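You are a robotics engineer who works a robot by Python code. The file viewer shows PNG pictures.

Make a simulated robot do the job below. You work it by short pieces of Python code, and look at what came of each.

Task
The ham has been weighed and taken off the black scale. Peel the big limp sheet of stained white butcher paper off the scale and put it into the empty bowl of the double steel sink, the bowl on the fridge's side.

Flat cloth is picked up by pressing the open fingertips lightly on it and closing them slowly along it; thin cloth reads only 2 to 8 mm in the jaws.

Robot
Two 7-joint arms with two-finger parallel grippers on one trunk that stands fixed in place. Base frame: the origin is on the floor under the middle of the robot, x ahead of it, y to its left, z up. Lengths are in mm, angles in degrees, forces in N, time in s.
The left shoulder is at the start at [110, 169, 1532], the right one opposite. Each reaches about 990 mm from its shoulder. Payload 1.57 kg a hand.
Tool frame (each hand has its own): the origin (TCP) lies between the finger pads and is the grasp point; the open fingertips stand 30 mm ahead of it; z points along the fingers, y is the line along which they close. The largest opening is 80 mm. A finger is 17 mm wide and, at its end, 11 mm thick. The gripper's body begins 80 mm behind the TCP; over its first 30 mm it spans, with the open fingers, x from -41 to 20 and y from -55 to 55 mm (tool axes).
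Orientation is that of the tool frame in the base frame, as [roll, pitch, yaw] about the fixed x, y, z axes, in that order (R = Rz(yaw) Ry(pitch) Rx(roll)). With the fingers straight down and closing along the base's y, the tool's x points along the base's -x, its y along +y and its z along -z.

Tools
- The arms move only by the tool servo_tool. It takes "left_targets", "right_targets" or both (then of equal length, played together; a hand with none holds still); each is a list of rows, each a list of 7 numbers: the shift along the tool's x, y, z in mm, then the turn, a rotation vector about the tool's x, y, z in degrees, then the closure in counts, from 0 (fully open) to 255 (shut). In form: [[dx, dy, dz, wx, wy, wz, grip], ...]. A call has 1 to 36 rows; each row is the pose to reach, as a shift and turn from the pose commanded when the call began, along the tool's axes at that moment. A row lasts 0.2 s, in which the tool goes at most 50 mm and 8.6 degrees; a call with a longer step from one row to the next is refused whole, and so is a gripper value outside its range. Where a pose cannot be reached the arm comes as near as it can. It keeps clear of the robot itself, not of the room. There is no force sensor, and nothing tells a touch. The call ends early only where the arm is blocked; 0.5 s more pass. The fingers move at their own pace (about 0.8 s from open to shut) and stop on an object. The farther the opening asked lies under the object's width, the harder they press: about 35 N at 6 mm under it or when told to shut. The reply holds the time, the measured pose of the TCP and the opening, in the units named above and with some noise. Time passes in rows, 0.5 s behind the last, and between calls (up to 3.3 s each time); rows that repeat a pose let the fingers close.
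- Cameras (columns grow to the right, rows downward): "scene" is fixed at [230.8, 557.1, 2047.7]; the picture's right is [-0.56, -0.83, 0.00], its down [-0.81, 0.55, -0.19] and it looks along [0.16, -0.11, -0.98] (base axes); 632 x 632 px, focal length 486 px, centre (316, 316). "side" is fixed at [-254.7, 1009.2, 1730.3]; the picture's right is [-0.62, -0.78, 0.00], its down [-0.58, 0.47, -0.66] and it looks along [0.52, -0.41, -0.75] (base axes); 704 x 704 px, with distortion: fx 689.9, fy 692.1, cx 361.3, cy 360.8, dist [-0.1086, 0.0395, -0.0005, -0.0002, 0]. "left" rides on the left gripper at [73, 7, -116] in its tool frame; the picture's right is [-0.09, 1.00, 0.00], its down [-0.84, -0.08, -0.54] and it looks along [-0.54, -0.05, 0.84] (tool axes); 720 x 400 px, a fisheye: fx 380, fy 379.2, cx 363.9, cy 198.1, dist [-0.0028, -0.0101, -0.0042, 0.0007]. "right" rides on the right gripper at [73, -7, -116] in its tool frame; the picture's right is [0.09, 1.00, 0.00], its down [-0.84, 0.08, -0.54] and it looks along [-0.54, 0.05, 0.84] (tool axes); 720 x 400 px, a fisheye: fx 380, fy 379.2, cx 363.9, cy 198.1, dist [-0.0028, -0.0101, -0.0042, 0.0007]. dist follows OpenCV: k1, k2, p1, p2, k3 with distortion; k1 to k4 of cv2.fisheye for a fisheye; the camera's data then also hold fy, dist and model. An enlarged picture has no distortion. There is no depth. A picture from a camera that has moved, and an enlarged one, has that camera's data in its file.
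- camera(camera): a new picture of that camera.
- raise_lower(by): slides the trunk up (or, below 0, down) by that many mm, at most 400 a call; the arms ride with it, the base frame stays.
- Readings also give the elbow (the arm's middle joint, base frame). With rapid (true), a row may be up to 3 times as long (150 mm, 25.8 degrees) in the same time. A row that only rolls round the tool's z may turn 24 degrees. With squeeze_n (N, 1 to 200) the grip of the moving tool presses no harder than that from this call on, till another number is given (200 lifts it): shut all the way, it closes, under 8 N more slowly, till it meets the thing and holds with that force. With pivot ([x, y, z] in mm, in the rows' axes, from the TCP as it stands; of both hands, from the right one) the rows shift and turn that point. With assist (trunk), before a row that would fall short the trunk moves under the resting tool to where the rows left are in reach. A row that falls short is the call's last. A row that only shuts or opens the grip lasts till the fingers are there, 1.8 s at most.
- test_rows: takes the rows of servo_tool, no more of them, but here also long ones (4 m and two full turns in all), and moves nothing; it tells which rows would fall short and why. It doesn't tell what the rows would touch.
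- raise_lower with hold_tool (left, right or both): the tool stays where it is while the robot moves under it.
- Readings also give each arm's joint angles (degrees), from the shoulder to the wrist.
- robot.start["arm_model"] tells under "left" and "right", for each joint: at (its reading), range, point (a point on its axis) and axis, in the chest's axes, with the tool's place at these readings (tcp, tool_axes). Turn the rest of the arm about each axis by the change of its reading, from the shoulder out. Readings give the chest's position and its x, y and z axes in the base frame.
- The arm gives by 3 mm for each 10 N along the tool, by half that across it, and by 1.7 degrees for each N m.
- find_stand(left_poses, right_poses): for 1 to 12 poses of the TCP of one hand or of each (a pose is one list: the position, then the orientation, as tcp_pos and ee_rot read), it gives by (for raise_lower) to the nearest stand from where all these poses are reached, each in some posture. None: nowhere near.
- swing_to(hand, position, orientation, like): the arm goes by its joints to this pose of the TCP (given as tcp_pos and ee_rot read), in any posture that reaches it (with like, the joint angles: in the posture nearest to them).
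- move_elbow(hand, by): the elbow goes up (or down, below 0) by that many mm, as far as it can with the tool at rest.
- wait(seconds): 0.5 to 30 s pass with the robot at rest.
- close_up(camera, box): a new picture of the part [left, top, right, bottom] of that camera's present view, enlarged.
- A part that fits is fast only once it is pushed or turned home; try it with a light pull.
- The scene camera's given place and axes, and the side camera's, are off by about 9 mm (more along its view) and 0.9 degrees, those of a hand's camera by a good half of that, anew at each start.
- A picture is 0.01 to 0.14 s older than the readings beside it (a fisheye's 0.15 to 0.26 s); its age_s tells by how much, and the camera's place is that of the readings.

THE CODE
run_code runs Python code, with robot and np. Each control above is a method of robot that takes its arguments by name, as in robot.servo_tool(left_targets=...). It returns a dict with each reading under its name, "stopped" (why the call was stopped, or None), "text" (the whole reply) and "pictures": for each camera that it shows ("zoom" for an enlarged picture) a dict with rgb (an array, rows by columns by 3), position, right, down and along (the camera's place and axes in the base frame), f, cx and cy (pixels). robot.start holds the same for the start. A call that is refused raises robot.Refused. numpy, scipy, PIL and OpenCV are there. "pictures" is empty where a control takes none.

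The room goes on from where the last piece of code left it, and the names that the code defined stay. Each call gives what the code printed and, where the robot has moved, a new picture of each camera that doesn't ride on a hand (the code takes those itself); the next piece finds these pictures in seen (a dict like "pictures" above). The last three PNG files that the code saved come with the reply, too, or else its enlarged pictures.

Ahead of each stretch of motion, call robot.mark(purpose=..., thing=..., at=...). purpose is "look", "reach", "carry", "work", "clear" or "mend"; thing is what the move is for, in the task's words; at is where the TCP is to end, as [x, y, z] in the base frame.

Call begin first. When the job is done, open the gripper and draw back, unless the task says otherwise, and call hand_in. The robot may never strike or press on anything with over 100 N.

Request:
begin()

```text
The code runs in /workdir/runs/start0.
clock: 0.0
left_tcp_pos: [390.9, 599.1, 1262.6]
left_ee_rot: [-179.7, -0.5, -180.0]
left_gripper_width: 80.0
left_joint angles: [-2.8, 37.4, 36.3, 5.9, -24.5, -39.4, -80.7]
left_elbow: [358.0, 405.4, 1482.0]
right_tcp_pos: [631.8, 19.8, 1258.1]
right_ee_rot: [180.0, -0.1, 179.9]
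right_gripper_width: 79.9
right_joint angles: [25.9, 37.4, -28.7, 3.1, 20.2, -37.8, 37.8]
right_elbow: [473.8, -98.4, 1490.4]
trunk travel left (down, up): [-846.0, 44.0]
chest position: [3.3, 1.5, 1447.3]
chest axes: [[1.0, 0.0, -0.003], [0.0, 1.0, -0.0011], [0.003, 0.0011, 1.0]]
at 0 s; pictures: scene, side
```

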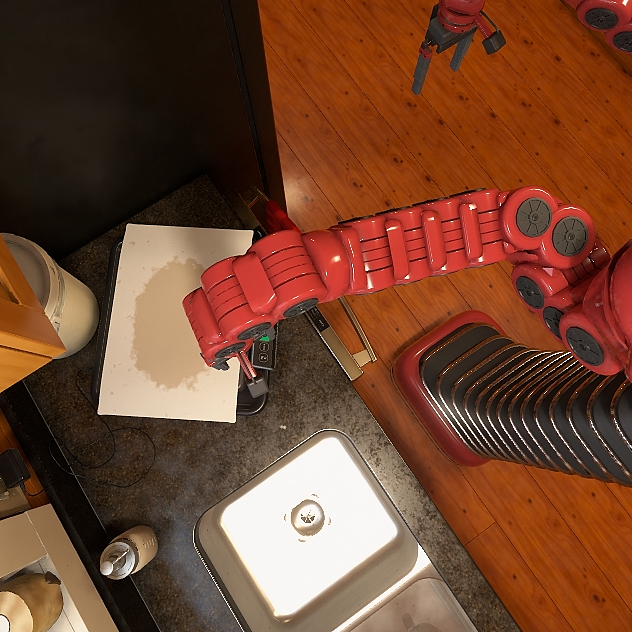

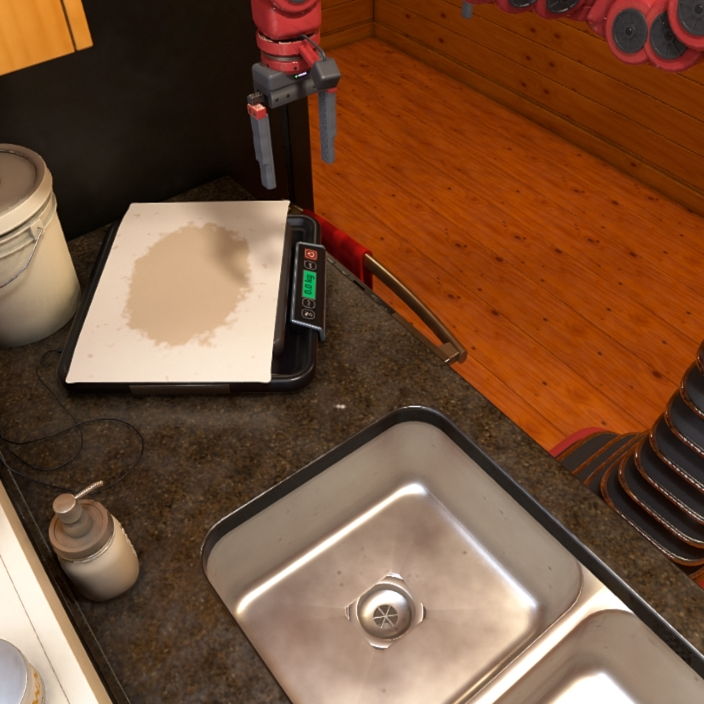

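```python
import numpy as np, cv2
from PIL import Image
print(robot.start.keys())
for k,v in robot.start['pictures'].items():
    print(k,{a:b for a,b in v.items() if a!='rgb'})
print(robot.start['arm_model'])
r=robot.close_up(camera='side',box=[40,170,360,430])
z1=r['pictures']['zoom']; print({a:b for a,b in z1.items() if a!='rgb'}, z1['rgb'].shape)
Image.fromarray(z1['rgb']).save('z1.png')
r=robot.close_up(camera='scene',box=[70,190,330,450])
z2=r['pictures']['zoom']; print({a:b for a,b in z2.items() if a!='rgb'}, z2['rgb'].shape)
Image.fromarray(z2['rgb']).save('z2.png')
r=robot.camera(camera='left')
l0=r['pictures']['left']; print({a:b for a,b in l0.items() if a!='rgb'})
Image.fromarray(l0['rgb']).save('l0.png')
```

```text
dict_keys(['stopped', 'text', 'clock', 'left_tcp_pos', 'left_ee_rot', 'left_gripper_width', 'left_joint angles', 'left_elbow', 'right_tcp_pos', 'right_ee_rot', 'right_gripper_width', 'right_joint angles', 'right_elbow', 'trunk travel left (down, up)', 'chest position', 'chest axes', 'pictures', 'arm_model'])
scene {'position': array([ 230.8,  557.1, 2047.7]), 'right': array([-0.5597, -0.8287,  0.    ]), 'down': array([-0.8136,  0.5495, -0.1899]), 'along': array([ 0.1574, -0.1063, -0.9818]), 'f': 486.4, 'cx': 316.0, 'cy': 316.0, 'age_s': 0.129}
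right {'position': array([ 559.6,   13.7, 1374.2]), 'right': array([-0.0914,  0.9958, -0.0013]), 'down': array([0.838 , 0.0777, 0.5401]), 'along': array([ 0.538 ,  0.0483, -0.8415]), 'f': 380.0, 'cx': 363.9, 'cy': 198.1, 'fy': 379.2, 'dist': array([-0.0028, -0.0101, -0.0042,  0.0007]), 'model': 'fisheye', 'age_s': 0.219}
left {'position': array([ 320.8,  605.4, 1380.2]), 'right': array([ 0.0931,  0.9956, -0.0051]), 'down': array([ 0.8406, -0.0758,  0.5362]), 'along': array([ 0.5335, -0.0542, -0.8441]), 'f': 380.0, 'cx': 363.9, 'cy': 198.1, 'fy': 379.2, 'dist': array([-0.0028, -0.0101, -0.0042,  0.0007]), 'model': 'fisheye', 'age_s': 0.171}
side {'position': array([-254.7, 1009.2, 1730.3]), 'right': array([-0.6243, -0.7812,  0.    ]), 'down': array([-0.5839,  0.4666, -0.6643]), 'along': array([ 0.5189, -0.4147, -0.7475]), 'f': 689.9, 'cx': 361.3, 'cy': 360.8, 'fy': 692.1, 'dist': array([-0.1086,  0.0395, -0.0005, -0.0002,  0.    ]), 'model': 'radial', 'age_s': 0.086}
{'left': {'at': [-2.78, 37.43, 36.35, 5.86, -24.55, -39.45, -80.74], 'range': [[-141.0, 141.0], [-24.0, 37.0], [-36.0, 36.0], [-17.0, 37.0], [-164.0, 164.0], [-39.0, 39.0], [-172.0, 172.0]], 'point': [[105.4, 167.7, 86.1], [196.3, 163.4, -59.4], [293.9, 192.8, -19.7], [353.1, 406.0, 38.6], [361.3, 456.1, 65.8], [384.0, 595.3, 35.9], [383.9, 595.2, -24.1]], 'axis': [[-0.003, -0.0011, 1.0], [-0.1454, -2.9965, -0.0038], [-0.7634, 0.0347, 1.8482], [3.4672, -1.3615, 1.4577], [-0.1427, -0.8696, -0.4728], [2.9609, -0.4829, -0.0055], [0.0022, 0.0019, 1.0]], 'slides': [False, False, False, False, False, False, False], 'tcp': [383.5, 594.9, -179.1], 'tool_axes': [[-1.0, 0.0, 0.0022], [0.0, 1.0, -0.0019], [-0.0022, -0.0019, -1.0]]}, 'right': {'at': [25.9, 37.38, -28.68, 3.11, 20.19, -37.79, 37.76], 'range': [[-141.0, 141.0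], [-24.0, 37.0], [-36.0, 36.0], [-17.0, 37.0], [-164.0, 164.0], [-39.0, 39.0], [-172.0, 172.0]], 'point': [[105.4, -171.1, 85.7], [187.2, -210.4, -60.0], [289.3, -229.4, -19.0], [469.9, -102.8, 45.6], [511.6, -70.4, 68.7], [623.3, 16.1, 31.2], [623.6, 16.2, -28.8]], 'axis': [[0.003, 0.0011, -1.0], [-1.3103, -2.6987, -0.007], [0.6836, -0.3271, -1.8509], [1.861, -3.3046, 1.2714], [0.7236, 0.5618, 0.4011], [1.838, -2.371, 0.0052], [0.005, 0.0017, -1.0]], 'slides': [False, False, False, False, False, False, False], 'tcp': [624.4, 16.5, -183.8], 'tool_axes': [[-1.0, -0.0003, -0.005], [-0.0004, 1.0, 0.0017], [0.005, 0.0017, -1.0]]}}
{'position': array([-254.7, 1009.2, 1730.3]), 'right': array([-0.6243, -0.7812,  0.    ]), 'down': array([-0.5839,  0.4666, -0.6643]), 'along': array([ 0.5189, -0.4147, -0.7475]), 'f': 1473.2, 'cx': 706.7, 'cy': 485.6, 'age_s': 0.086} (704, 704, 3)
{'position': array([ 230.8,  557.1, 2047.7]), 'right': array([-0.5597, -0.8287,  0.    ]), 'down': array([-0.8136,  0.5495, -0.1899]), 'along': array([ 0.1574, -0.1063, -0.9818]), 'f': 1182.4, 'cx': 598.0, 'cy': 306.3, 'age_s': 0.129} (632, 632, 3)
{'position': array([ 320.8,  605.4, 1380.2]), 'right': array([ 0.0931,  0.9956, -0.0051]), 'down': array([ 0.8406, -0.0758,  0.5362]), 'along': array([ 0.5335, -0.0542, -0.8441]), 'f': 380.0, 'cx': 363.9, 'cy': 198.1, 'fy': 379.2, 'dist': array([-0.0028, -0.0101, -0.0042,  0.0007]), 'model': 'fisheye', 'age_s': 0.171}
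at 0 s; pictures: z1.png, z2.png, l0.png
```

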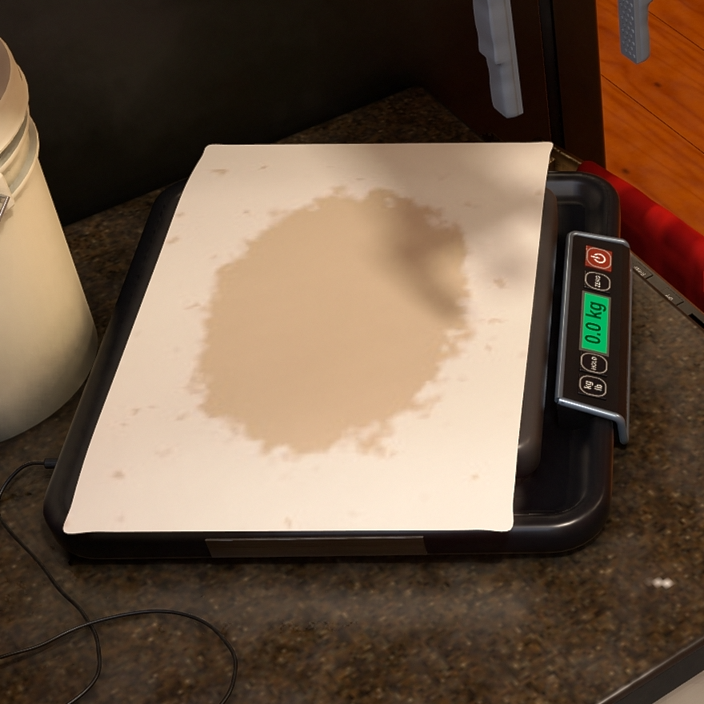

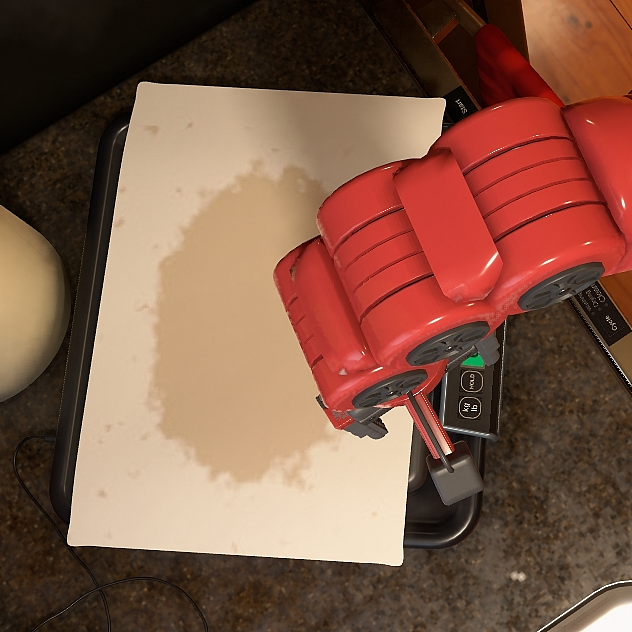

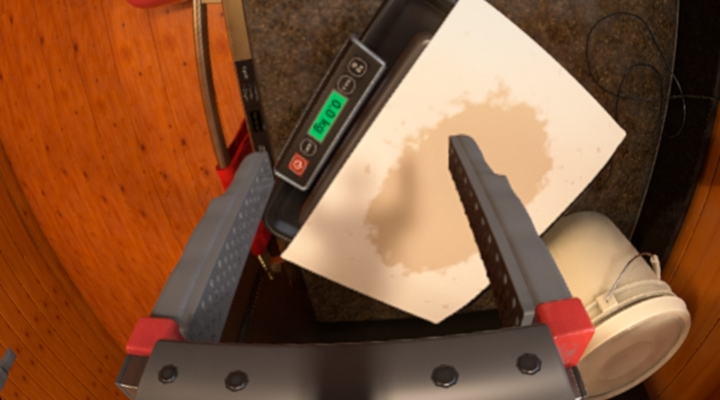

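```python
from scipy.spatial.transform import Rotation as Rot
def ray(cam,uv):
    u,v=uv
    K=np.array([[cam['f'],0,cam['cx']],[0,cam.get('fy',cam['f']),cam['cy']],[0,0,1.]])
    p=np.array([[[u,v]]],float)
    m=cam.get('model')
    if m=='fisheye': x=cv2.fisheye.undistortPoints(p,K,np.array(cam['dist'],float))[0,0]
    elif m=='radial': x=cv2.undistortPointsIter(p,K,np.array(cam['dist'],float),None,None,(3,50,1e-9))[0,0] if hasattr(cv2,'undistortPointsIter') else cv2.undistortPoints(p,K,np.array(cam['dist'],float))[0,0]
    else: x=np.array([(u-cam['cx'])/cam['f'],(v-cam['cy'])/cam['f']])
    d=x[0]*np.array(cam['right'])+x[1]*np.array(cam['down'])+np.array(cam['along'])
    return np.array(cam['position'],float),d/np.linalg.norm(d)
def tri(*obs):
    A=np.zeros((3,3));b=np.zeros(3);rs=[ray(c,u) for c,u in obs]
    for o,d in rs:
        M=np.eye(3)-np.outer(d,d);A+=M;b+=M@o
    p=np.linalg.solve(A,b)
    return p.round(1),[round(float(np.linalg.norm(np.cross(p-o,d))),1) for o,d in rs]
def onz(cam,uv,z):
    o,d=ray(cam,uv);return (o+d*(z-o[2])/d[2]).round(1)
def proj(cam,P):
    P=np.atleast_2d(np.array(P,float))-np.array(cam['position'])
    X=np.stack([P@np.array(cam['right']),P@np.array(cam['down']),P@np.array(cam['along'])],1)
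    K=np.array([[cam['f'],0,cam['cx']],[0,cam.get('fy',cam['f']),cam['cy']],[0,0,1.]])
    m=cam.get('model')
    if m=='fisheye': return cv2.fisheye.projectPoints(X[None],np.zeros(3),np.zeros(3),K,np.array(cam['dist'],float))[0][0]
    return cv2.projectPoints(X,np.zeros(3),np.zeros(3),K,np.array(cam['dist'],float) if m=='radial' else None)[0][:,0]
S0=robot.start['pictures']
print('far-left',tri((z1,(206,145)),(z2,(139,82)),(l0,(437,323))))
print('far-right',tri((z1,(553,142)),(z2,(446,99)),(l0,(281,256))))
print('near-left',tri((z1,(63,531)),(z2,(67,544)),(l0,(627,133))))
print('near-right',tri((z1,(512,531)),(z2,(402,565))))
print('near-left',tri((z1,(63,531)),(z2,(67,544))))
print('far-left',tri((z1,(206,145)),(z2,(139,82))))
print('far-right',tri((z1,(553,142)),(z2,(446,99))))
print('speck',tri((z1,(661,582)),(z2,(518,576))))
print('hold',tri((z1,(594,363)),(z2,(472,381)),(l0,(346,85))))
print('kg',tri((z1,(592,386)),(z2,(469,407)),(l0,(357,67))))
print('drain',tri((S0['side'],(385,616)),(S0['scene'],(308,517))))
r=robot.close_up(camera='side',box=[180,360,704,704]); z3=r['pictures']['zoom']; Image.fromarray(z3['rgb']).save('z3.png')
r=robot.close_up(camera='scene',box=[180,400,480,632]); z4=r['pictures']['zoom']; Image.fromarray(z4['rgb']).save('z4.png')
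r=robot.close_up(camera='side',box=[220,300,340,420]); z5=r['pictures']['zoom']; Image.fromarray(z5['rgb']).save('z5.png')
print(z3['rgb'].shape,z4['rgb'].shape)
```

```text
far-left (array([830.2, 682.5, 982.5]), [5.1, 3.1, 4.0])
far-right (array([650.2, 453.3, 986.7]), [1.0, 4.9, 4.7])
near-left (array([497.8, 949.2, 977.5]), [4.8, 10.1, 8.7])
near-right (array([308.4, 717.7, 984.9]), [4.3, 4.3])
near-left (array([486.5, 949.9, 991.6]), [3.4, 3.4])
far-left (array([827.1, 684.8, 986. ]), [3.5, 3.5])
far-right (array([649.4, 451.4, 984.7]), [2.6, 2.6])
speck (array([244.9, 642.9, 934.2]), [5.5, 5.5])
hold (array([419.8, 575.4, 972.4]), [2.3, 9.7, 10.0])
kg (array([401.6, 590. , 970.7]), [2.3, 9.7, 9.7])
drain (array([ 23.3, 731.6, 717.3]), [7.9, 7.9])
(704, 704, 3) (632, 632, 3)
at 0 s; pictures: z3.png, z4.png, z5.png
```

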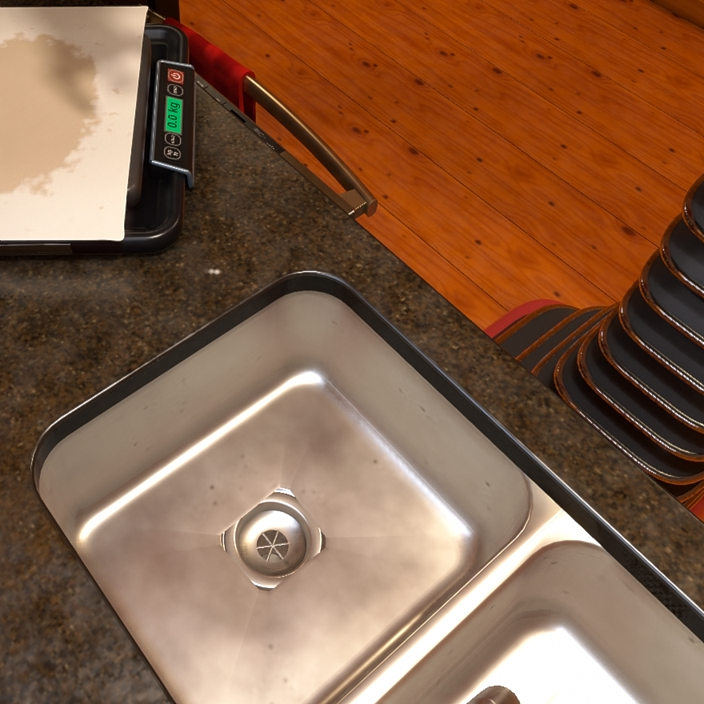

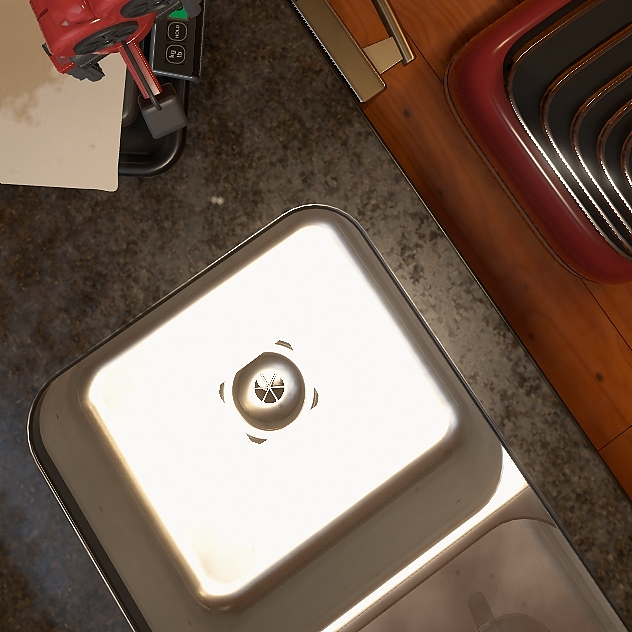

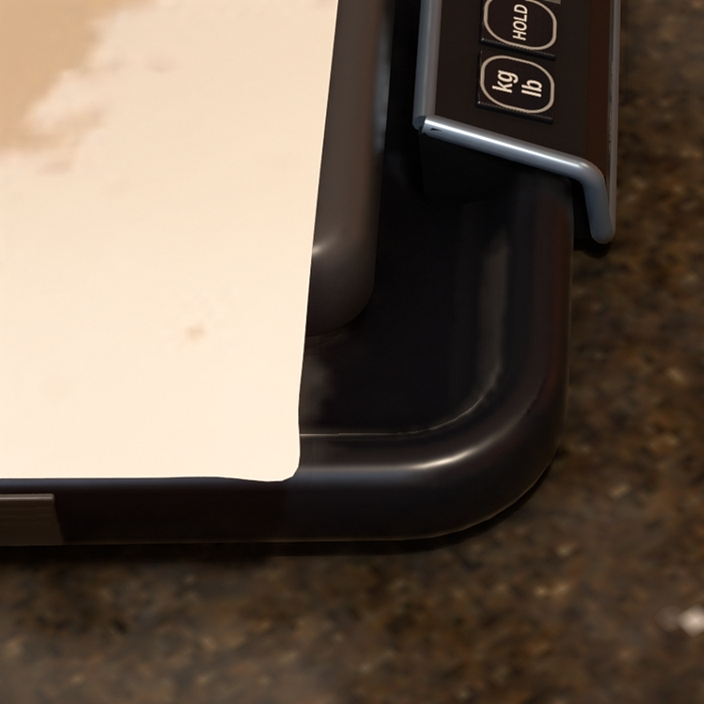

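```python
def Rm(rpy): return Rot.from_euler('xyz',rpy,degrees=True).as_matrix()
st=robot.start
def tips(pos,rpy,w=80):
    R=Rm(rpy);P=[]
    for s in (-1,1):
        for x in (-8.5,8.5):
            for y in (w/2,w/2+11):
                P.append(np.array(pos)+R@np.array([x,s*y,30]))
    return np.array(P)
def draw(cam,P,name,col=(0,255,0),scale=1):
    im=cam['rgb'].copy()
    if scale!=1: im=cv2.resize(im,None,fx=scale,fy=scale,interpolation=cv2.INTER_CUBIC)
    for u,v in proj(cam,P): cv2.circle(im,(int(round(u*scale)),int(round(v*scale))),2,col,-1)
    Image.fromarray(im).save(name)
TL=tips(st['left_tcp_pos'],st['left_ee_rot']);TR=tips(st['right_tcp_pos'],st['right_ee_rot'])
z6=robot.close_up(camera='side',box=[235,90,355,210])['pictures']['zoom'];draw(z6,TL,'z6.png')
z7=robot.close_up(camera='scene',box=[390,0,510,120])['pictures']['zoom'];draw(z7,TR,'z7.png')
draw(l0,TL,'l0d.png',scale=2)
print(proj(z6,TL).round(),proj(z7,TR).round(),proj(l0,TL).round())
for z in (920,930):
  print(z)
  for uv in [(310,205),(345,213),(400,290),(525,480),(270,226),(150,305),(50,378),(28,425),(45,480),(130,625)]:
    print(' scene',uv,onz(z4,uv,z))
  for uv in [(305,271),(345,283),(450,375),(600,515),(260,288),(150,355),(50,422),(32,470),(60,540),(160,690)]:
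    print(' side',uv,onz(z3,uv,z))
```

```text
[[489. 422.]
 [528. 405.]
 [533. 453.]
 [572. 436.]
 [197. 549.]
 [155. 567.]
 [240. 583.]
 [198. 601.]] [[297. 302.]
 [321. 287.]
 [325. 337.]
 [349. 322.]
 [119. 412.]
 [ 94. 427.]
 [147. 447.]
 [122. 462.]] [[279. 177.]
 [257. 179.]
 [272. 143.]
 [248. 146.]
 [457. 162.]
 [481. 161.]
 [458. 127.]
 [483. 126.]]
920
 scene (310, 205) [181.4 560.1 920. ]
 scene (345, 213) [153.5 533.7 920. ]
 scene (400, 290) [ 55.9 530.6 920. ]
 scene (525, 480) [-167.8  532.3  920. ]
 scene (270, 226) [187.3 607.8 920. ]
 scene (150, 305) [190.9 757.6 920. ]
 scene (50, 378) [187.9 882.9 920. ]
 scene (28, 425) [161.5 925.7 920. ]
 scene (45, 480) [106.7 938.7 920. ]
 scene (130, 625) [-55.3 938.6 920. ]
 side (305, 271) [191.5 557.7 920. ]
 side (345, 283) [150.  533.5 920. ]
 side (450, 375) [ -7.5 530.1 920. ]
 side (600, 515) [-198.6  533.   920. ]
 side (260, 288) [205.1 613.8 920. ]
 side (150, 355) [209.7 762.4 920. ]
 side (50, 422) [207.5 886.6 920. ]
 side (32, 470) [173.5 926.7 920. ]
 side (60, 540) [ 97.2 941.  920. ]
 side (160, 690) [-62.6 941.2 920. ]
930
 scene (310, 205) [181.8 560.  930. ]
 scene (345, 213) [154.2 533.9 930. ]
 scene (400, 290) [ 57.4 530.8 930. ]
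 scene (525, 480) [-164.3  532.5  930. ]
 scene (270, 226) [187.6 607.3 930. ]
 scene (150, 305) [191.3 755.8 930. ]
 scene (50, 378) [188.2 880.  930. ]
 scene (28, 425) [162.1 922.4 930. ]
 scene (45, 480) [107.8 935.3 930. ]
 scene (130, 625) [-52.8 935.2 930. ]
 side (305, 271) [186.  563.3 930. ]
 side (345, 283) [145.  539.3 930. ]
 side (450, 375) [-10.5 536.  930. ]
 side (600, 515) [-199.3  538.9  930. ]
 side (260, 288) [199.4 618.7 930. ]
 side (150, 355) [204.  765.4 930. ]
 side (50, 422) [201.8 888.1 930. ]
 side (32, 470) [168.2 927.7 930. ]
 side (60, 540) [ 92.8 941.8 930. ]
 side (160, 690) [-65. 942. 930.]
at 0 s; pictures: z6.png, z7.png, l0d.png
```

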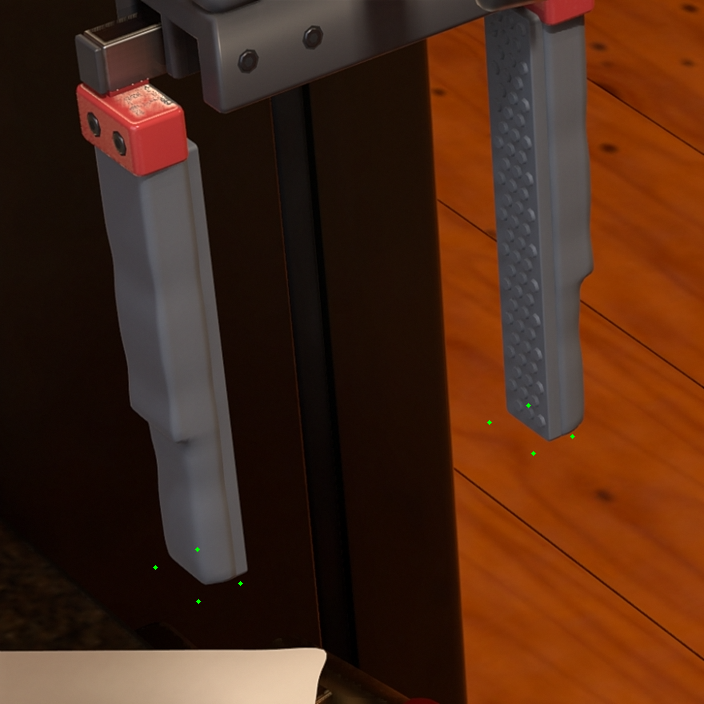

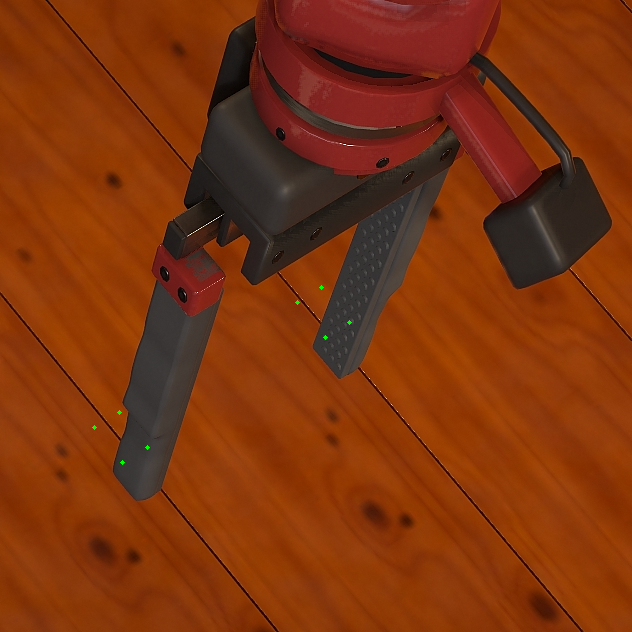

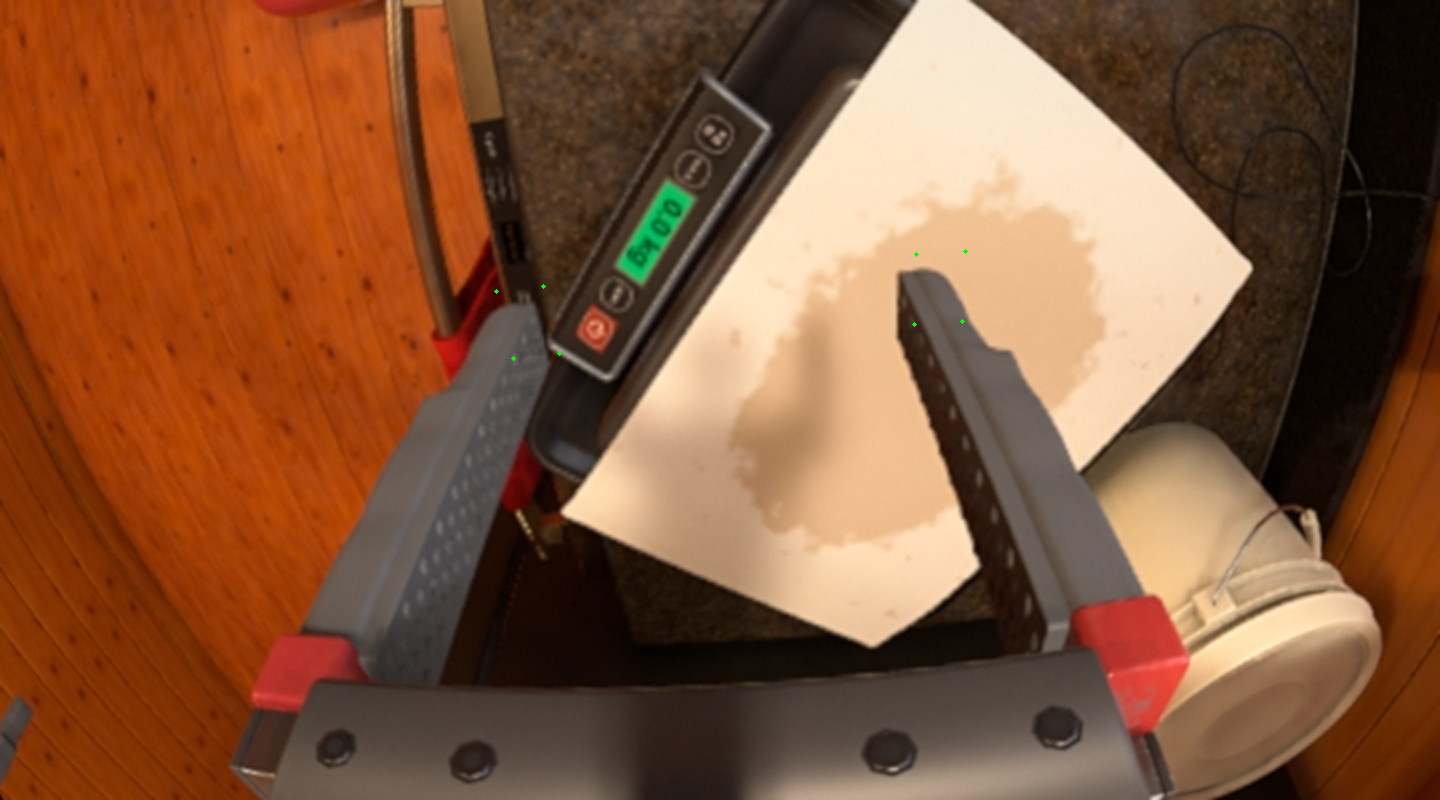

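```python
from scipy.optimize import least_squares
def adj(cam,p):
    c=dict(cam);R=Rot.from_rotvec(np.radians(p[3:6])).as_matrix()
    c['position']=np.array(cam['position'])+p[:3]
    for k in('right','down','along'):c[k]=R@np.array(cam[k])
    return c
def adjtool(cam,p,Rt):
    return adj(cam,np.r_[Rt@p[:3],Rt@p[3:6]])
RL0=Rm(st['left_ee_rot']); pL0=np.array(st['left_tcp_pos']); RR0=Rm(st['right_ee_rot']); pR0=np.array(st['right_tcp_pos'])
# obs: (camkey, cam, uv, sigma px, Rt)
def O(k,c,uv,s=1.5,Rt=None): return (k,c,np.array(uv,float),s,Rt)
L=lambda uv:O('left',l0,uv,1.0,RL0)
pts={
'FL':[O('side',z1,(206,145),2),O('scene',z2,(139,82),2),L((437,323))],
'FR':[O('side',z1,(553,142),2),O('scene',z2,(446,99),2),L((281,256.5))],
'NL':[O('side',z1,(63,531),2),O('scene',z2,(67,544),2),L((626.5,133.5))],
'NR':[O('side',z1,(512,531),2),O('scene',z2,(402,565),2)],
'hold':[O('side',z1,(594,363)),O('scene',z2,(472,381)),L((346,85))],
'kg':[O('side',z1,(592,386)),O('scene',z2,(469,407)),L((357,67))],
'pow':[O('side',z1,(599,258)),L((298,165))],
's1':[O('side',z1,(219,171)),O('scene',z2,(151,128)),L((430,307))],
's2':[O('side',z1,(119,473)),O('scene',z2,(99,487))],
's3':[O('side',z1,(288,522)),O('scene',z2,(237,545))],
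's4':[O('side',z1,(449,497)),O('scene',z2,(357,530))],
'speck':[O('side',z1,(661,582)),O('scene',z2,(518,576))],
'drain':[O('side',z3,(273,545)),O('scene',z4,(269,388))],
'handle':[O('side',z3,(372,205),4),O('scene',z4,(409,59),4)],
}
known=[(pL0+RL0@[8.5,-40,30],O('side',z6,(549,440),4)),(pL0+RL0@[-8.5,-40,30],O('side',z6,(507,410),4)),
(pL0+RL0@[8.5,40,30],O('side',z6,(247,573),4)),
(pR0+RR0@[8.5,-40,30],O('scene',z7,(340,379),4)),(pR0+RR0@[-8.5,-40,30],O('scene',z7,(313,346),4)),(pR0+RR0@[8.5,40,30],O('scene',z7,(161,490),4)),
(pL0+RL0@[8.5,40,30],L((449,136))),(pL0+RL0@[8.5,-40,30],L((267,152))),(pL0+RL0@[-8.5,40,30],L((448.5,168)))]
def fit(pts,known):
    names=list(pts)
    x0=np.r_[np.zeros(18),np.concatenate([tri(*[(o[1],o[2]) for o in pts[n]])[0] for n in names])]
    idx={'scene':0,'side':6,'left':12}
    def cam(o,x):
        p=x[idx[o[0]]:idx[o[0]]+6]
        return adj(o[1],p) if o[4] is None else adjtool(o[1],p,o[4])
    def res(x):
        r=[x[:18]/np.array([6,6,7,.55,.55,.55]*2+[3.5,3.5,3.5,.35,.35,.35])]
        for i,n in enumerate(names):
            for o in pts[n]: r.append((proj(cam(o,x),x[18+3*i:21+3*i])[0]-o[2])/o[3])
        for P,o in known: r.append((proj(cam(o,x),P)[0]-o[2])/o[3])
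        return np.concatenate(r)
    s=least_squares(res,x0,loss='soft_l1')
    cov=np.linalg.inv(s.jac.T@s.jac);sd=np.sqrt(np.diag(cov))
    print('cams',s.x[:18].reshape(3,6).round(2),'rms',np.sqrt(np.mean(s.fun[18:]**2)).round(2))
    out={}
    for i,n in enumerate(names):
        out[n]=s.x[18+3*i:21+3*i];print(n,out[n].round(1),sd[18+3*i:21+3*i].round(1))
    return s.x[:18].reshape(3,6),out
CC,PT=fit(pts,known)
def fix(k,c): return adj(c,CC[{'scene':0,'side':1}[k]])
def top(cam,z,x0=-250,x1=950,y0=380,y1=1150,s=1.0):
    xs=np.arange(x0,x1,1/s);ys=np.arange(y1,y0,-1/s)
    X,Y=np.meshgrid(xs,ys);uv=proj(cam,np.stack([X.ravel(),Y.ravel(),np.full(X.size,z)],1)).astype(np.float32).reshape(X.shape+(2,))
    im=cv2.remap(cam['rgb'],uv[...,0],uv[...,1],cv2.INTER_LINEAR)
    for x in range(int(np.ceil(x0/100)*100),x1,100):
        cv2.line(im,(int((x-x0)*s),0),(int((x-x0)*s),im.shape[0]),(0,160,255),1);cv2.putText(im,str(x),(int((x-x0)*s)+2,12),0,0.4,(0,255,255))
    for y in range(int(np.ceil(y0/100)*100),y1,100):
        cv2.line(im,(0,int((y1-y)*s)),(im.shape[1],int((y1-y)*s)),(0,160,255),1);cv2.putText(im,str(y),(2,int((y1-y)*s)-2),0,0.4,(0,255,255))
    return im
Image.fromarray(top(fix('scene',S0['scene']),PT['speck'][2])).save('t1.png')
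Image.fromarray(top(fix('side',S0['side']),PT['speck'][2])).save('t2.png')
Image.fromarray(cv2.resize(S0['right']['rgb'],None,fx=1.5,fy=1.5)).save('r0.png')
```

```text
cams [[ 5.13  2.41  1.83 -0.15 -0.66 -0.13]
 [-0.18 -4.84  1.98  0.19  0.28  0.56]
 [ 5.33  3.79 -1.61 -0.01 -0.28  0.22]] rms 1.68
FL [863.6 685.2 958. ] [4.5 2.3 5.1]
FR [677.8 445.3 959.8] [3.8 2.3 4.9]
NL [509.2 956.  966.6] [2.9 2.5 3.5]
NR [325.3 716.9 963.7] [2.8 2.  4. ]
hold [431.4 574.9 956. ] [2.1 1.5 3.2]
kg [411.9 590.1 956.1] [2.1 1.5 3.2]
pow [529.  501.5 956.2] [3.7 2.5 4.9]
s1 [811.5 696.2 965.7] [4.1 2.2 4.6]
s2 [536.9 905.4 966.3] [3.3 2.5 3.7]
s3 [424.7 831.9 964.2] [2.9 2.1 3.5]
s4 [374.8 734.8 966.4] [2.6 1.9 3.4]
speck [260.5 640.4 912.2] [2.5 2.  4. ]
drain [ 35.5 728.5 681.1] [3.7 3.1 8.4]
handle [270.  365.8 829.9] [ 4.9  5.5 12. ]
at 0 s; pictures: t1.png, t2.png, r0.png
```

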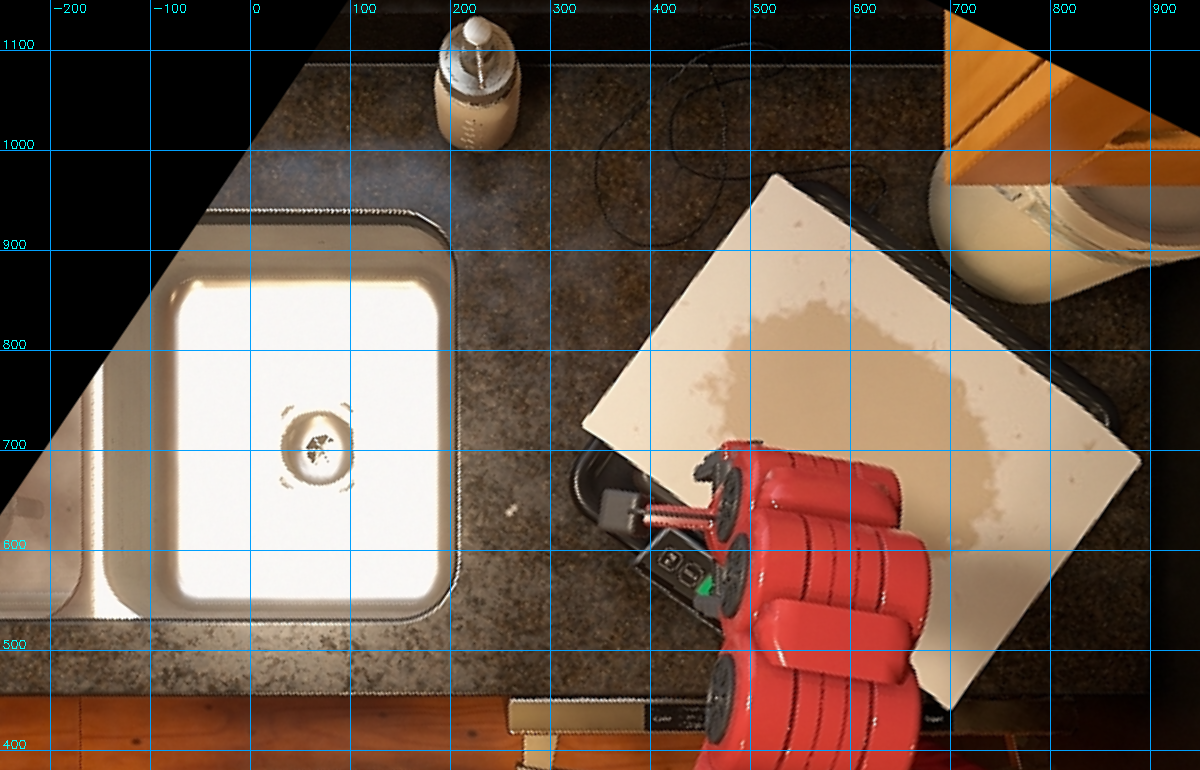

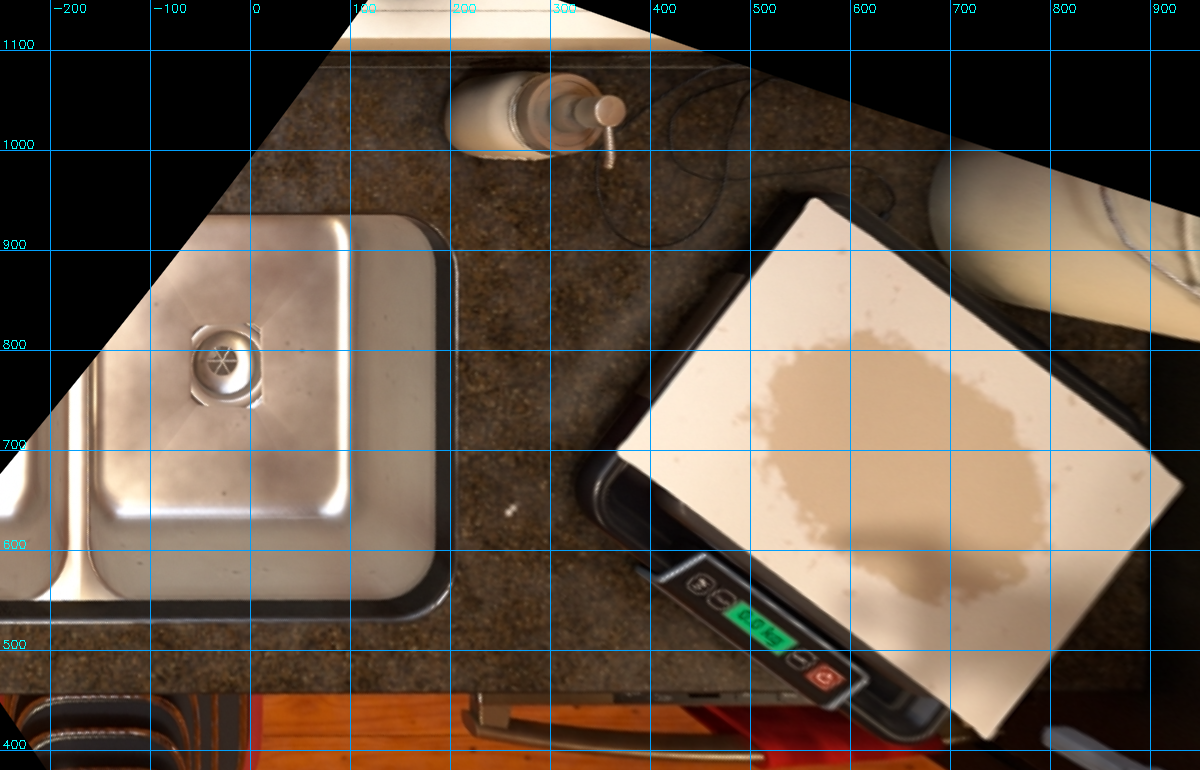

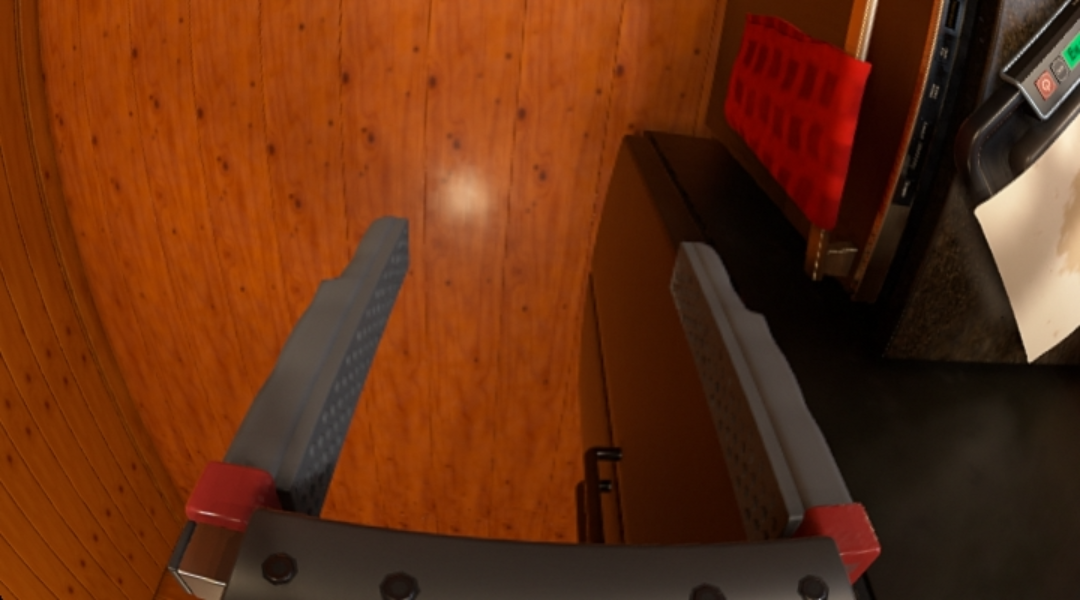

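```python
print('cabinet corner',tri((fix('scene',S0['scene']),(65,350)),(fix('side',S0['side']),(92,45))))
print('soap top',tri((fix('scene',S0['scene']),(107,567)),(fix('side',S0['side']),(65,504))))
C=np.mean([PT[k] for k in('FL','FR','NL','NR')],0);print(C)
la=(PT['FR']+PT['FL']-PT['NR']-PT['NL'])/2;print(la,np.degrees(np.arctan2(la[1],la[0])))
yawg=180+52.5-360
poses=[[594,701,1090,180,0,yawg],[594,701,992,180,0,yawg],[560,700,1230,180,0,yawg],[300,720,1230,180,0,yawg+20],[30,732,1200,180,0,-90],[30,732,850,180,0,-90]]
print(robot.find_stand(left_poses=poses)['text'])
for p in poses: print(p,robot.find_stand(left_poses=[p])['text'])
```

```text
cabinet corner (array([ 491. ,  785.7, 1419.6]), [0.2, 0.2])
soap top (array([ 228.3, 1032. , 1085.1]), [0.7, 0.7])
[593.96252847 700.84379327 962.03692331]
[ 353.46478412 -271.17081075   -6.27712804] -37.494668018825166
by: None
[594, 701, 1090, 180, 0, -127.5] by: None
[594, 701, 992, 180, 0, -127.5] by: None
[560, 700, 1230, 180, 0, -127.5] by: None
[300, 720, 1230, 180, 0, -107.5] by: 0.0
[30, 732, 1200, 180, 0, -90] by: 0.0
[30, 732, 850, 180, 0, -90] by: -300.0
at 0 s; pictures: scene, side
```

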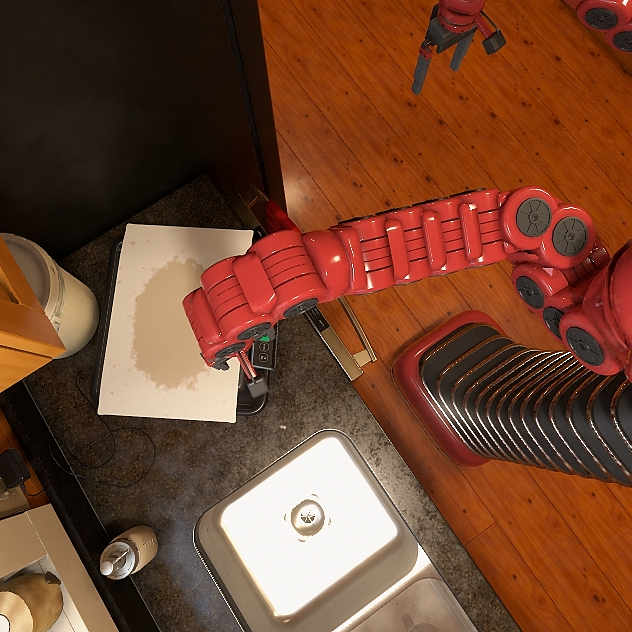

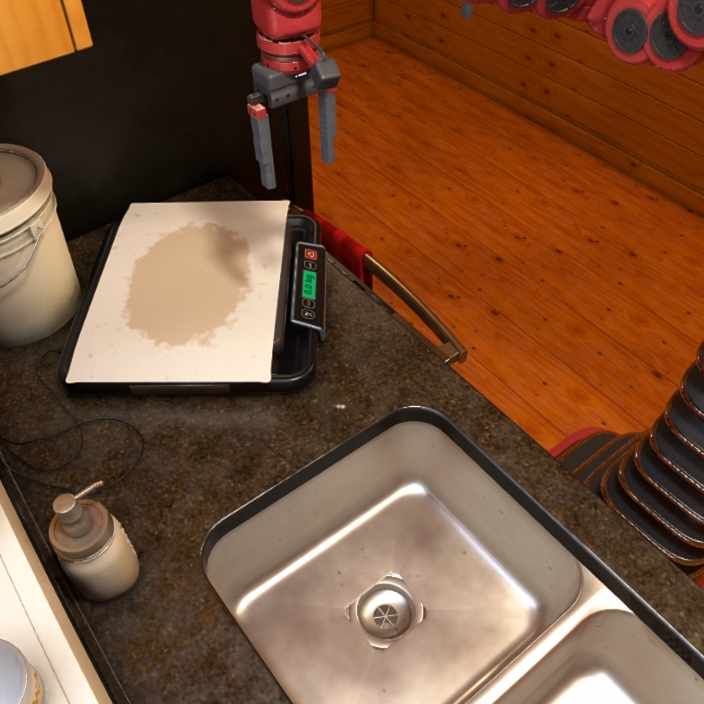

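```python
def ori(az,tilt):
    # fingers down, leaning outward along azimuth az; closing axis level
    return Rot.from_euler('z',az,degrees=True).as_matrix()@Rot.from_euler('y',-tilt,degrees=True).as_matrix()@np.diag([-1.,1,-1])
def rpy(R): return Rot.from_matrix(R).as_euler('xyz',degrees=True).round(2).tolist()
print(ori(52.5,20).round(2))
sa=np.array([np.cos(np.radians(52.5)),np.sin(np.radians(52.5)),0])
for off in (0,20,40,60):
    for t in (0,5,10,15,20,25):
        p=np.array([594,701,993])-sa*off
        print(off,t,robot.find_stand(left_poses=[p.tolist()+rpy(ori(52.5,t))])['text'],end=' | ')
    print()
AM=robot.start['arm_model']['left']
def fk(q):
    R=np.eye(3);t=np.zeros(3);P=[]
    for i in range(7):
        a=np.array(AM['axis'][i]);p=np.array(AM['point'][i])
        P.append(R@p+t)
        Ri=Rot.from_rotvec(a*np.radians(q[i]-AM['at'][i])).as_matrix()
        t=R@(p-Ri@p)+t;R=R@Ri
    return R@np.array(AM['tcp'])+t,R@np.array(AM['tool_axes']).T,np.array(P)
print(fk(AM['at']))
```

```text
[[-0.57 -0.79  0.21]
 [-0.75  0.61  0.27]
 [-0.34  0.   -0.94]]
0 0 by: None | 0 5 by: None | 0 10 by: None | 0 15 by: None | 0 20 by: None | 0 25 by: -200.0 | 
20 0 by: None | 20 5 by: None | 20 10 by: None | 20 15 by: None | 20 20 by: -200.0 | 20 25 by: -300.0 | 
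40 0 by: None | 40 5 by: None | 40 10 by: None | 40 15 by: -200.0 | 40 20 by: -200.0 | 40 25 by: -200.0 | 
60 0 by: None | 60 5 by: None | 60 10 by: -200.0 | 60 15 by: -200.0 | 60 20 by: -200.0 | 60 25 by: -100.0 | 
(array([ 383.5,  594.9, -179.1]), array([[-1.    ,  0.    , -0.0022],
       [ 0.    ,  1.    , -0.0019],
       [ 0.0022, -0.0019, -1.    ]]), array([[105.4, 167.7,  86.1],
       [196.3, 163.4, -59.4],
       [293.9, 192.8, -19.7],
       [353.1, 406. ,  38.6],
       [361.3, 456.1,  65.8],
       [384. , 595.3,  35.9],
       [383.9, 595.2, -24.1]]))
at 0 s; pictures: scene, side
```

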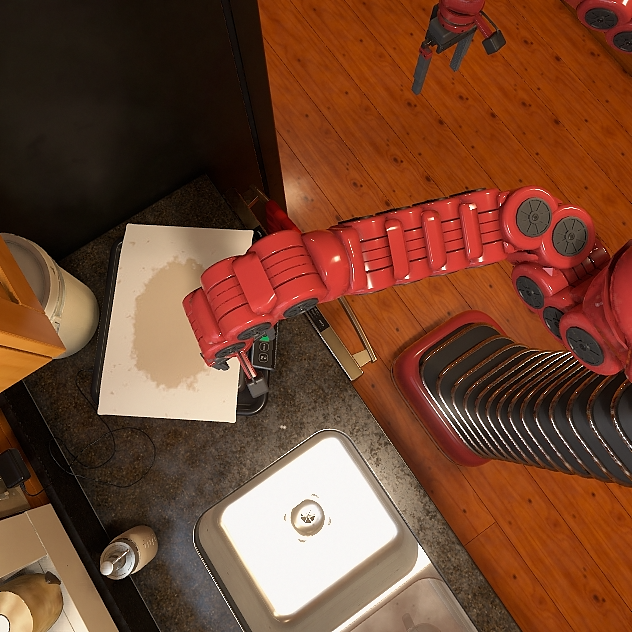

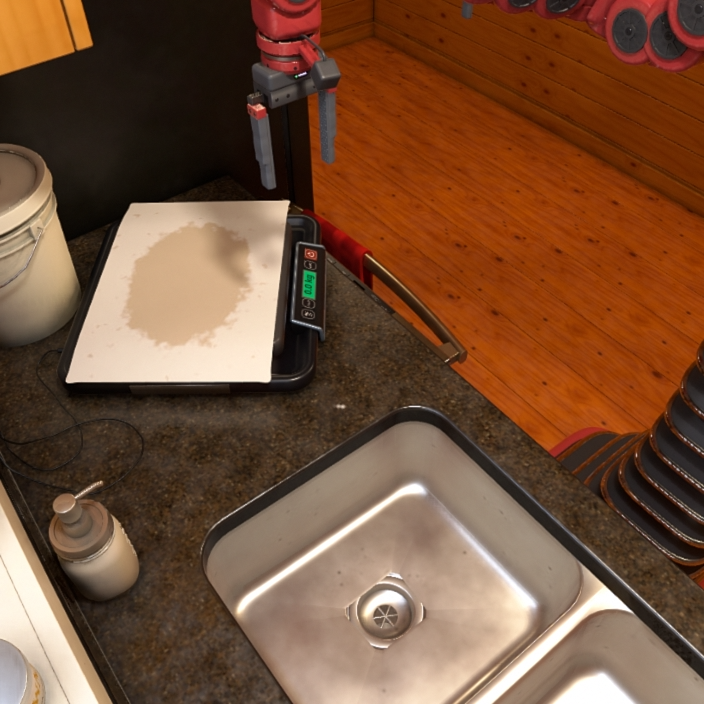

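```python
CH=np.array(st['chest position']);CA=np.array(st['chest axes']).T
lo=np.array(AM['range'])[:,0];hi=np.array(AM['range'])[:,1]
def ik(p,R,dz,q0):
    c=CH+[0,0,dz]
    def res(q):
        t,Q,_=fk(q)
        return np.r_[CA@t+c-p,5*np.degrees(Rot.from_matrix(R.T@CA@Q).as_rotvec()),0.3*((q-(lo+hi)/2)/((hi-lo)/2))**3]
    s=least_squares(res,np.clip(q0,lo+.01,hi-.01),bounds=(lo,hi))
    return s.x,np.linalg.norm(s.fun[:6]),(CA@fk(s.x)[2].T).T+c
G=np.array([594,701,993])-sa*35
path=[(np.array([480,630,1090]),ori(30,15)),(G+[0,0,70],ori(52.5,25)),(G,ori(52.5,25)),(G+[-25,-25,120],ori(52.5,25)),(np.array([500,650,1230]),ori(55,25)),(np.array([280,715,1230]),ori(72,25)),(np.array([30,715,1200]),ori(90,25)),(np.array([30,715,1000]),ori(90,25)),(np.array([30,715,880]),ori(90,25)),(np.array([30,715,880]),ori(90,10)),(np.array([30,715,840]),ori(90,20))]
for dz in (-200,-250,-300):
    q=np.array(AM['at']);print('dz',dz)
    for p,R in path:
        q,e,P=ik(p,R,dz,q);print(' ',p.round(),q.round(),round(e,1),'elb',P[3].round(),'wr',P[5].round())
```

```text
dz -200
  [ 480  630 1090] [  4.  37.  31.   5. -10. -36. -41.] 0.0 elb [ 366.  422. 1295.] wr [ 432.  602. 1298.]
  [ 573.  673. 1063.] [ 18.  33.  18.   6.  -3. -31.  -3.] 0.0 elb [ 409.  443. 1259.] wr [ 517.  601. 1258.]
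  [573. 673. 993.] [ 17.  30.  19.   4.   1. -27.  -4.] 0.0 elb [ 411.  447. 1227.] wr [ 517.  601. 1188.]
  [ 548.  648. 1113.] [  4.  35.  27.   8.  -8. -35. -11.] 0.0 elb [ 406.  408. 1278.] wr [ 492.  576. 1308.]
  [ 500  650 1230] [ 10.  37.  22.  10. -18. -39. -13.] 32.5 elb [ 398.  414. 1315.] wr [ 460.  576. 1398.]
  [ 280  715 1230] [ 13.  37.  33.  13. -20. -39. -25.] 58.8 elb [ 307.  462. 1289.] wr [ 276.  630. 1376.]
  [  30  715 1200] [ 37.  37.  36.  12. -16. -39. -33.] 57.3 elb [ 153.  513. 1282.] wr [  49.  655. 1358.]
  [  30  715 1000] [ 48.  37.  36.  -2.  -9. -23. -30.] 39.8 elb [  86.  515. 1282.] wr [  24.  668. 1185.]
  [ 30 715 880] [ 73.  32.  24. -13.  19.  -8. -47.] 0.0 elb [  17.  554. 1253.] wr [  30.  624. 1075.]
  [ 30 715 880] [ 69.  32.  21.  -7.   0. -19. -22.] 0.0 elb [  62.  569. 1247.] wr [  30.  678. 1092.]
  [ 30 715 840] [ 72.  30.  22. -10.  17. -11. -39.] 0.0 elb [  37.  568. 1219.] wr [  30.  641. 1042.]
dz -250
  [ 480  630 1090] [  8.  37.  27.   7. -10. -39. -39.] 12.7 elb [ 371.  429. 1254.] wr [ 437.  605. 1288.]
  [ 573.  673. 1063.] [ 25.  34.  13.   6.  -6. -33.  -1.] 0.0 elb [ 403.  449. 1239.] wr [ 517.  601. 1258.]
  [573. 673. 993.] [ 17.  32.  19.   5.  -2. -30.  -4.] 0.0 elb [ 410.  443. 1200.] wr [ 517.  601. 1188.]
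  [ 548.  648. 1113.] [ 10.  36.  22.   8. -12. -37.  -9.] 0.0 elb [ 405.  414. 1255.] wr [ 492.  576. 1308.]
  [ 500  650 1230] [ 18.  37.  16.  11. -18. -39.  -9.] 65.6 elb [ 398.  425. 1275.] wr [ 469.  576. 1370.]
  [ 280  715 1230] [ 16.  37.  30.  14. -24. -39. -24.] 91.1 elb [ 318.  467. 1249.] wr [ 290.  628. 1349.]
  [  30  715 1200] [ 34.  37.  36.  14. -19. -39. -33.] 87.9 elb [ 167.  511. 1232.] wr [  63.  643. 1324.]
  [  30  715 1000] [ 44.  37.  36.   4. -11. -31. -30.] 49.6 elb [ 110.  515. 1232.] wr [  24.  684. 1202.]
  [ 30 715 880] [ 73.  36.  21. -13.  -1.  -9. -26.] 0.0 elb [  28.  547. 1251.] wr [  30.  624. 1075.]
  [ 30 715 880] [ 70.  35.  21.  -8.  -7. -20. -17.] 0.0 elb [  59.  559. 1239.] wr [  30.  678. 1092.]
  [ 30 715 840] [ 71.  33.  22. -11.   4. -12. -29.] 0.0 elb [  40.  560. 1215.] wr [  30.  641. 1042.]
dz -300
  [ 480  630 1090] [ 75.  37. -15.   7.  17. -39.  -6.] 21.7 elb [ 278.  496. 1228.] wr [ 428.  604. 1278.]
  [ 573.  673. 1063.] [ 36.  34.   4.   9.  -5. -37.   4.] 4.4 elb [ 392.  462. 1194.] wr [ 514.  597. 1256.]
  [573. 673. 993.] [ 51.  33.  -6.   5.  -4. -32.  13.] 0.0 elb [ 372.  476. 1180.] wr [ 517.  601. 1188.]
  [ 548.  648. 1113.] [ 51.  37.  -5.   8.  -2. -39.  11.] 0.0 elb [ 356.  461. 1237.] wr [ 492.  576. 1308.]
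  [ 500  650 1230] [ 66.  37. -11.  11.   4. -39.  15.] 93.8 elb [ 308.  486. 1232.] wr [ 436.  583. 1338.]
  [ 280  715 1230] [109.  37. -21.  13.  19. -39.  21.] 107.6 elb [ 111.  521. 1217.] wr [ 217.  637. 1328.]
  [  30  715 1200] [141.  37. -23.  13.  25. -39.  17.] 88.8 elb [ -56.  472. 1212.] wr [  -3.  623. 1317.]
  [  30  715 1000] [141.  31. -33.  12.  -3. -39.  13.] 28.7 elb [  -6.  482. 1137.] wr [  39.  658. 1201.]
  [ 30 715 880] [124.  16. -36.  23. -58. -39. -28.] 11.0 elb [122. 473. 998.] wr [  33.  628. 1067.]
  [ 30 715 880] [107.  37.  -9.  -9.   7. -21.  -2.] 0.0 elb [  33.  542. 1227.] wr [  30.  678. 1092.]
  [ 30 715 840] [113.  35. -14. -11.   9. -14.  -0.] 0.0 elb [  30.  540. 1205.] wr [  30.  642. 1042.]
at 0 s; pictures: none, as the robot has not moved
```

```python
def ikm(p,R,dz,az):
    best=None
    for q0 in ([az-35,33,20,5,-3,-30,-5],[az-55,35,33,8,-15,-36,-15]):
        r=ik(p,R,dz,np.array(q0,float))
        if best is None or r[1]<best[1]:best=r
        if r[1]<0.5:break
    return best
wp=[('grasp',G,52.5),('lift',np.array([545,660,1190]),55),('mid',np.array([300,730,1190]),72),('above',np.array([30,725,1160]),90),('half',np.array([30,725,1030]),90),('in',np.array([30,725,890]),90)]
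for dz in (-60,-100,-140,-180):
    print('dz',dz)
    for n,p,az in wp:
        print('  ',n,[t for t in (0,5,10,15,20,25,30,35,40) if ikm(p,ori(az,t),dz,az)[1]<0.5])
```

```text
dz -60
   grasp [25, 30, 35, 40]
   lift [15, 20, 25, 30, 35, 40]
   mid [0, 5, 10, 15]
   above [0, 5, 10]
   half [0, 5, 10, 15, 20, 25, 30]
   in [0, 5, 10, 15, 20, 25, 30, 35, 40]
dz -100
   grasp [25, 30, 35, 40]
   lift [15, 20, 25, 30, 35]
   mid [0, 5, 10, 15, 20]
   above [0, 5, 10]
   half [0, 5, 10, 15, 20, 25, 30]
   in [0, 5, 10, 15, 20, 25, 30, 35]
dz -140
   grasp [20, 25, 30, 35, 40]
   lift [20, 25, 30, 35, 40]
   mid [15, 20]
   above [10]
   half [0, 5, 10, 15, 20, 25, 30]
   in [0, 5, 10, 15, 20, 25]
dz -180
   grasp [20, 25, 30, 35, 40]
   lift [20, 25, 30, 35, 40]
   mid []
   above []
   half [0, 5, 10]
   in [0, 5, 10, 15, 20, 25, 30]
at 0 s; pictures: none, as the robot has not moved
```

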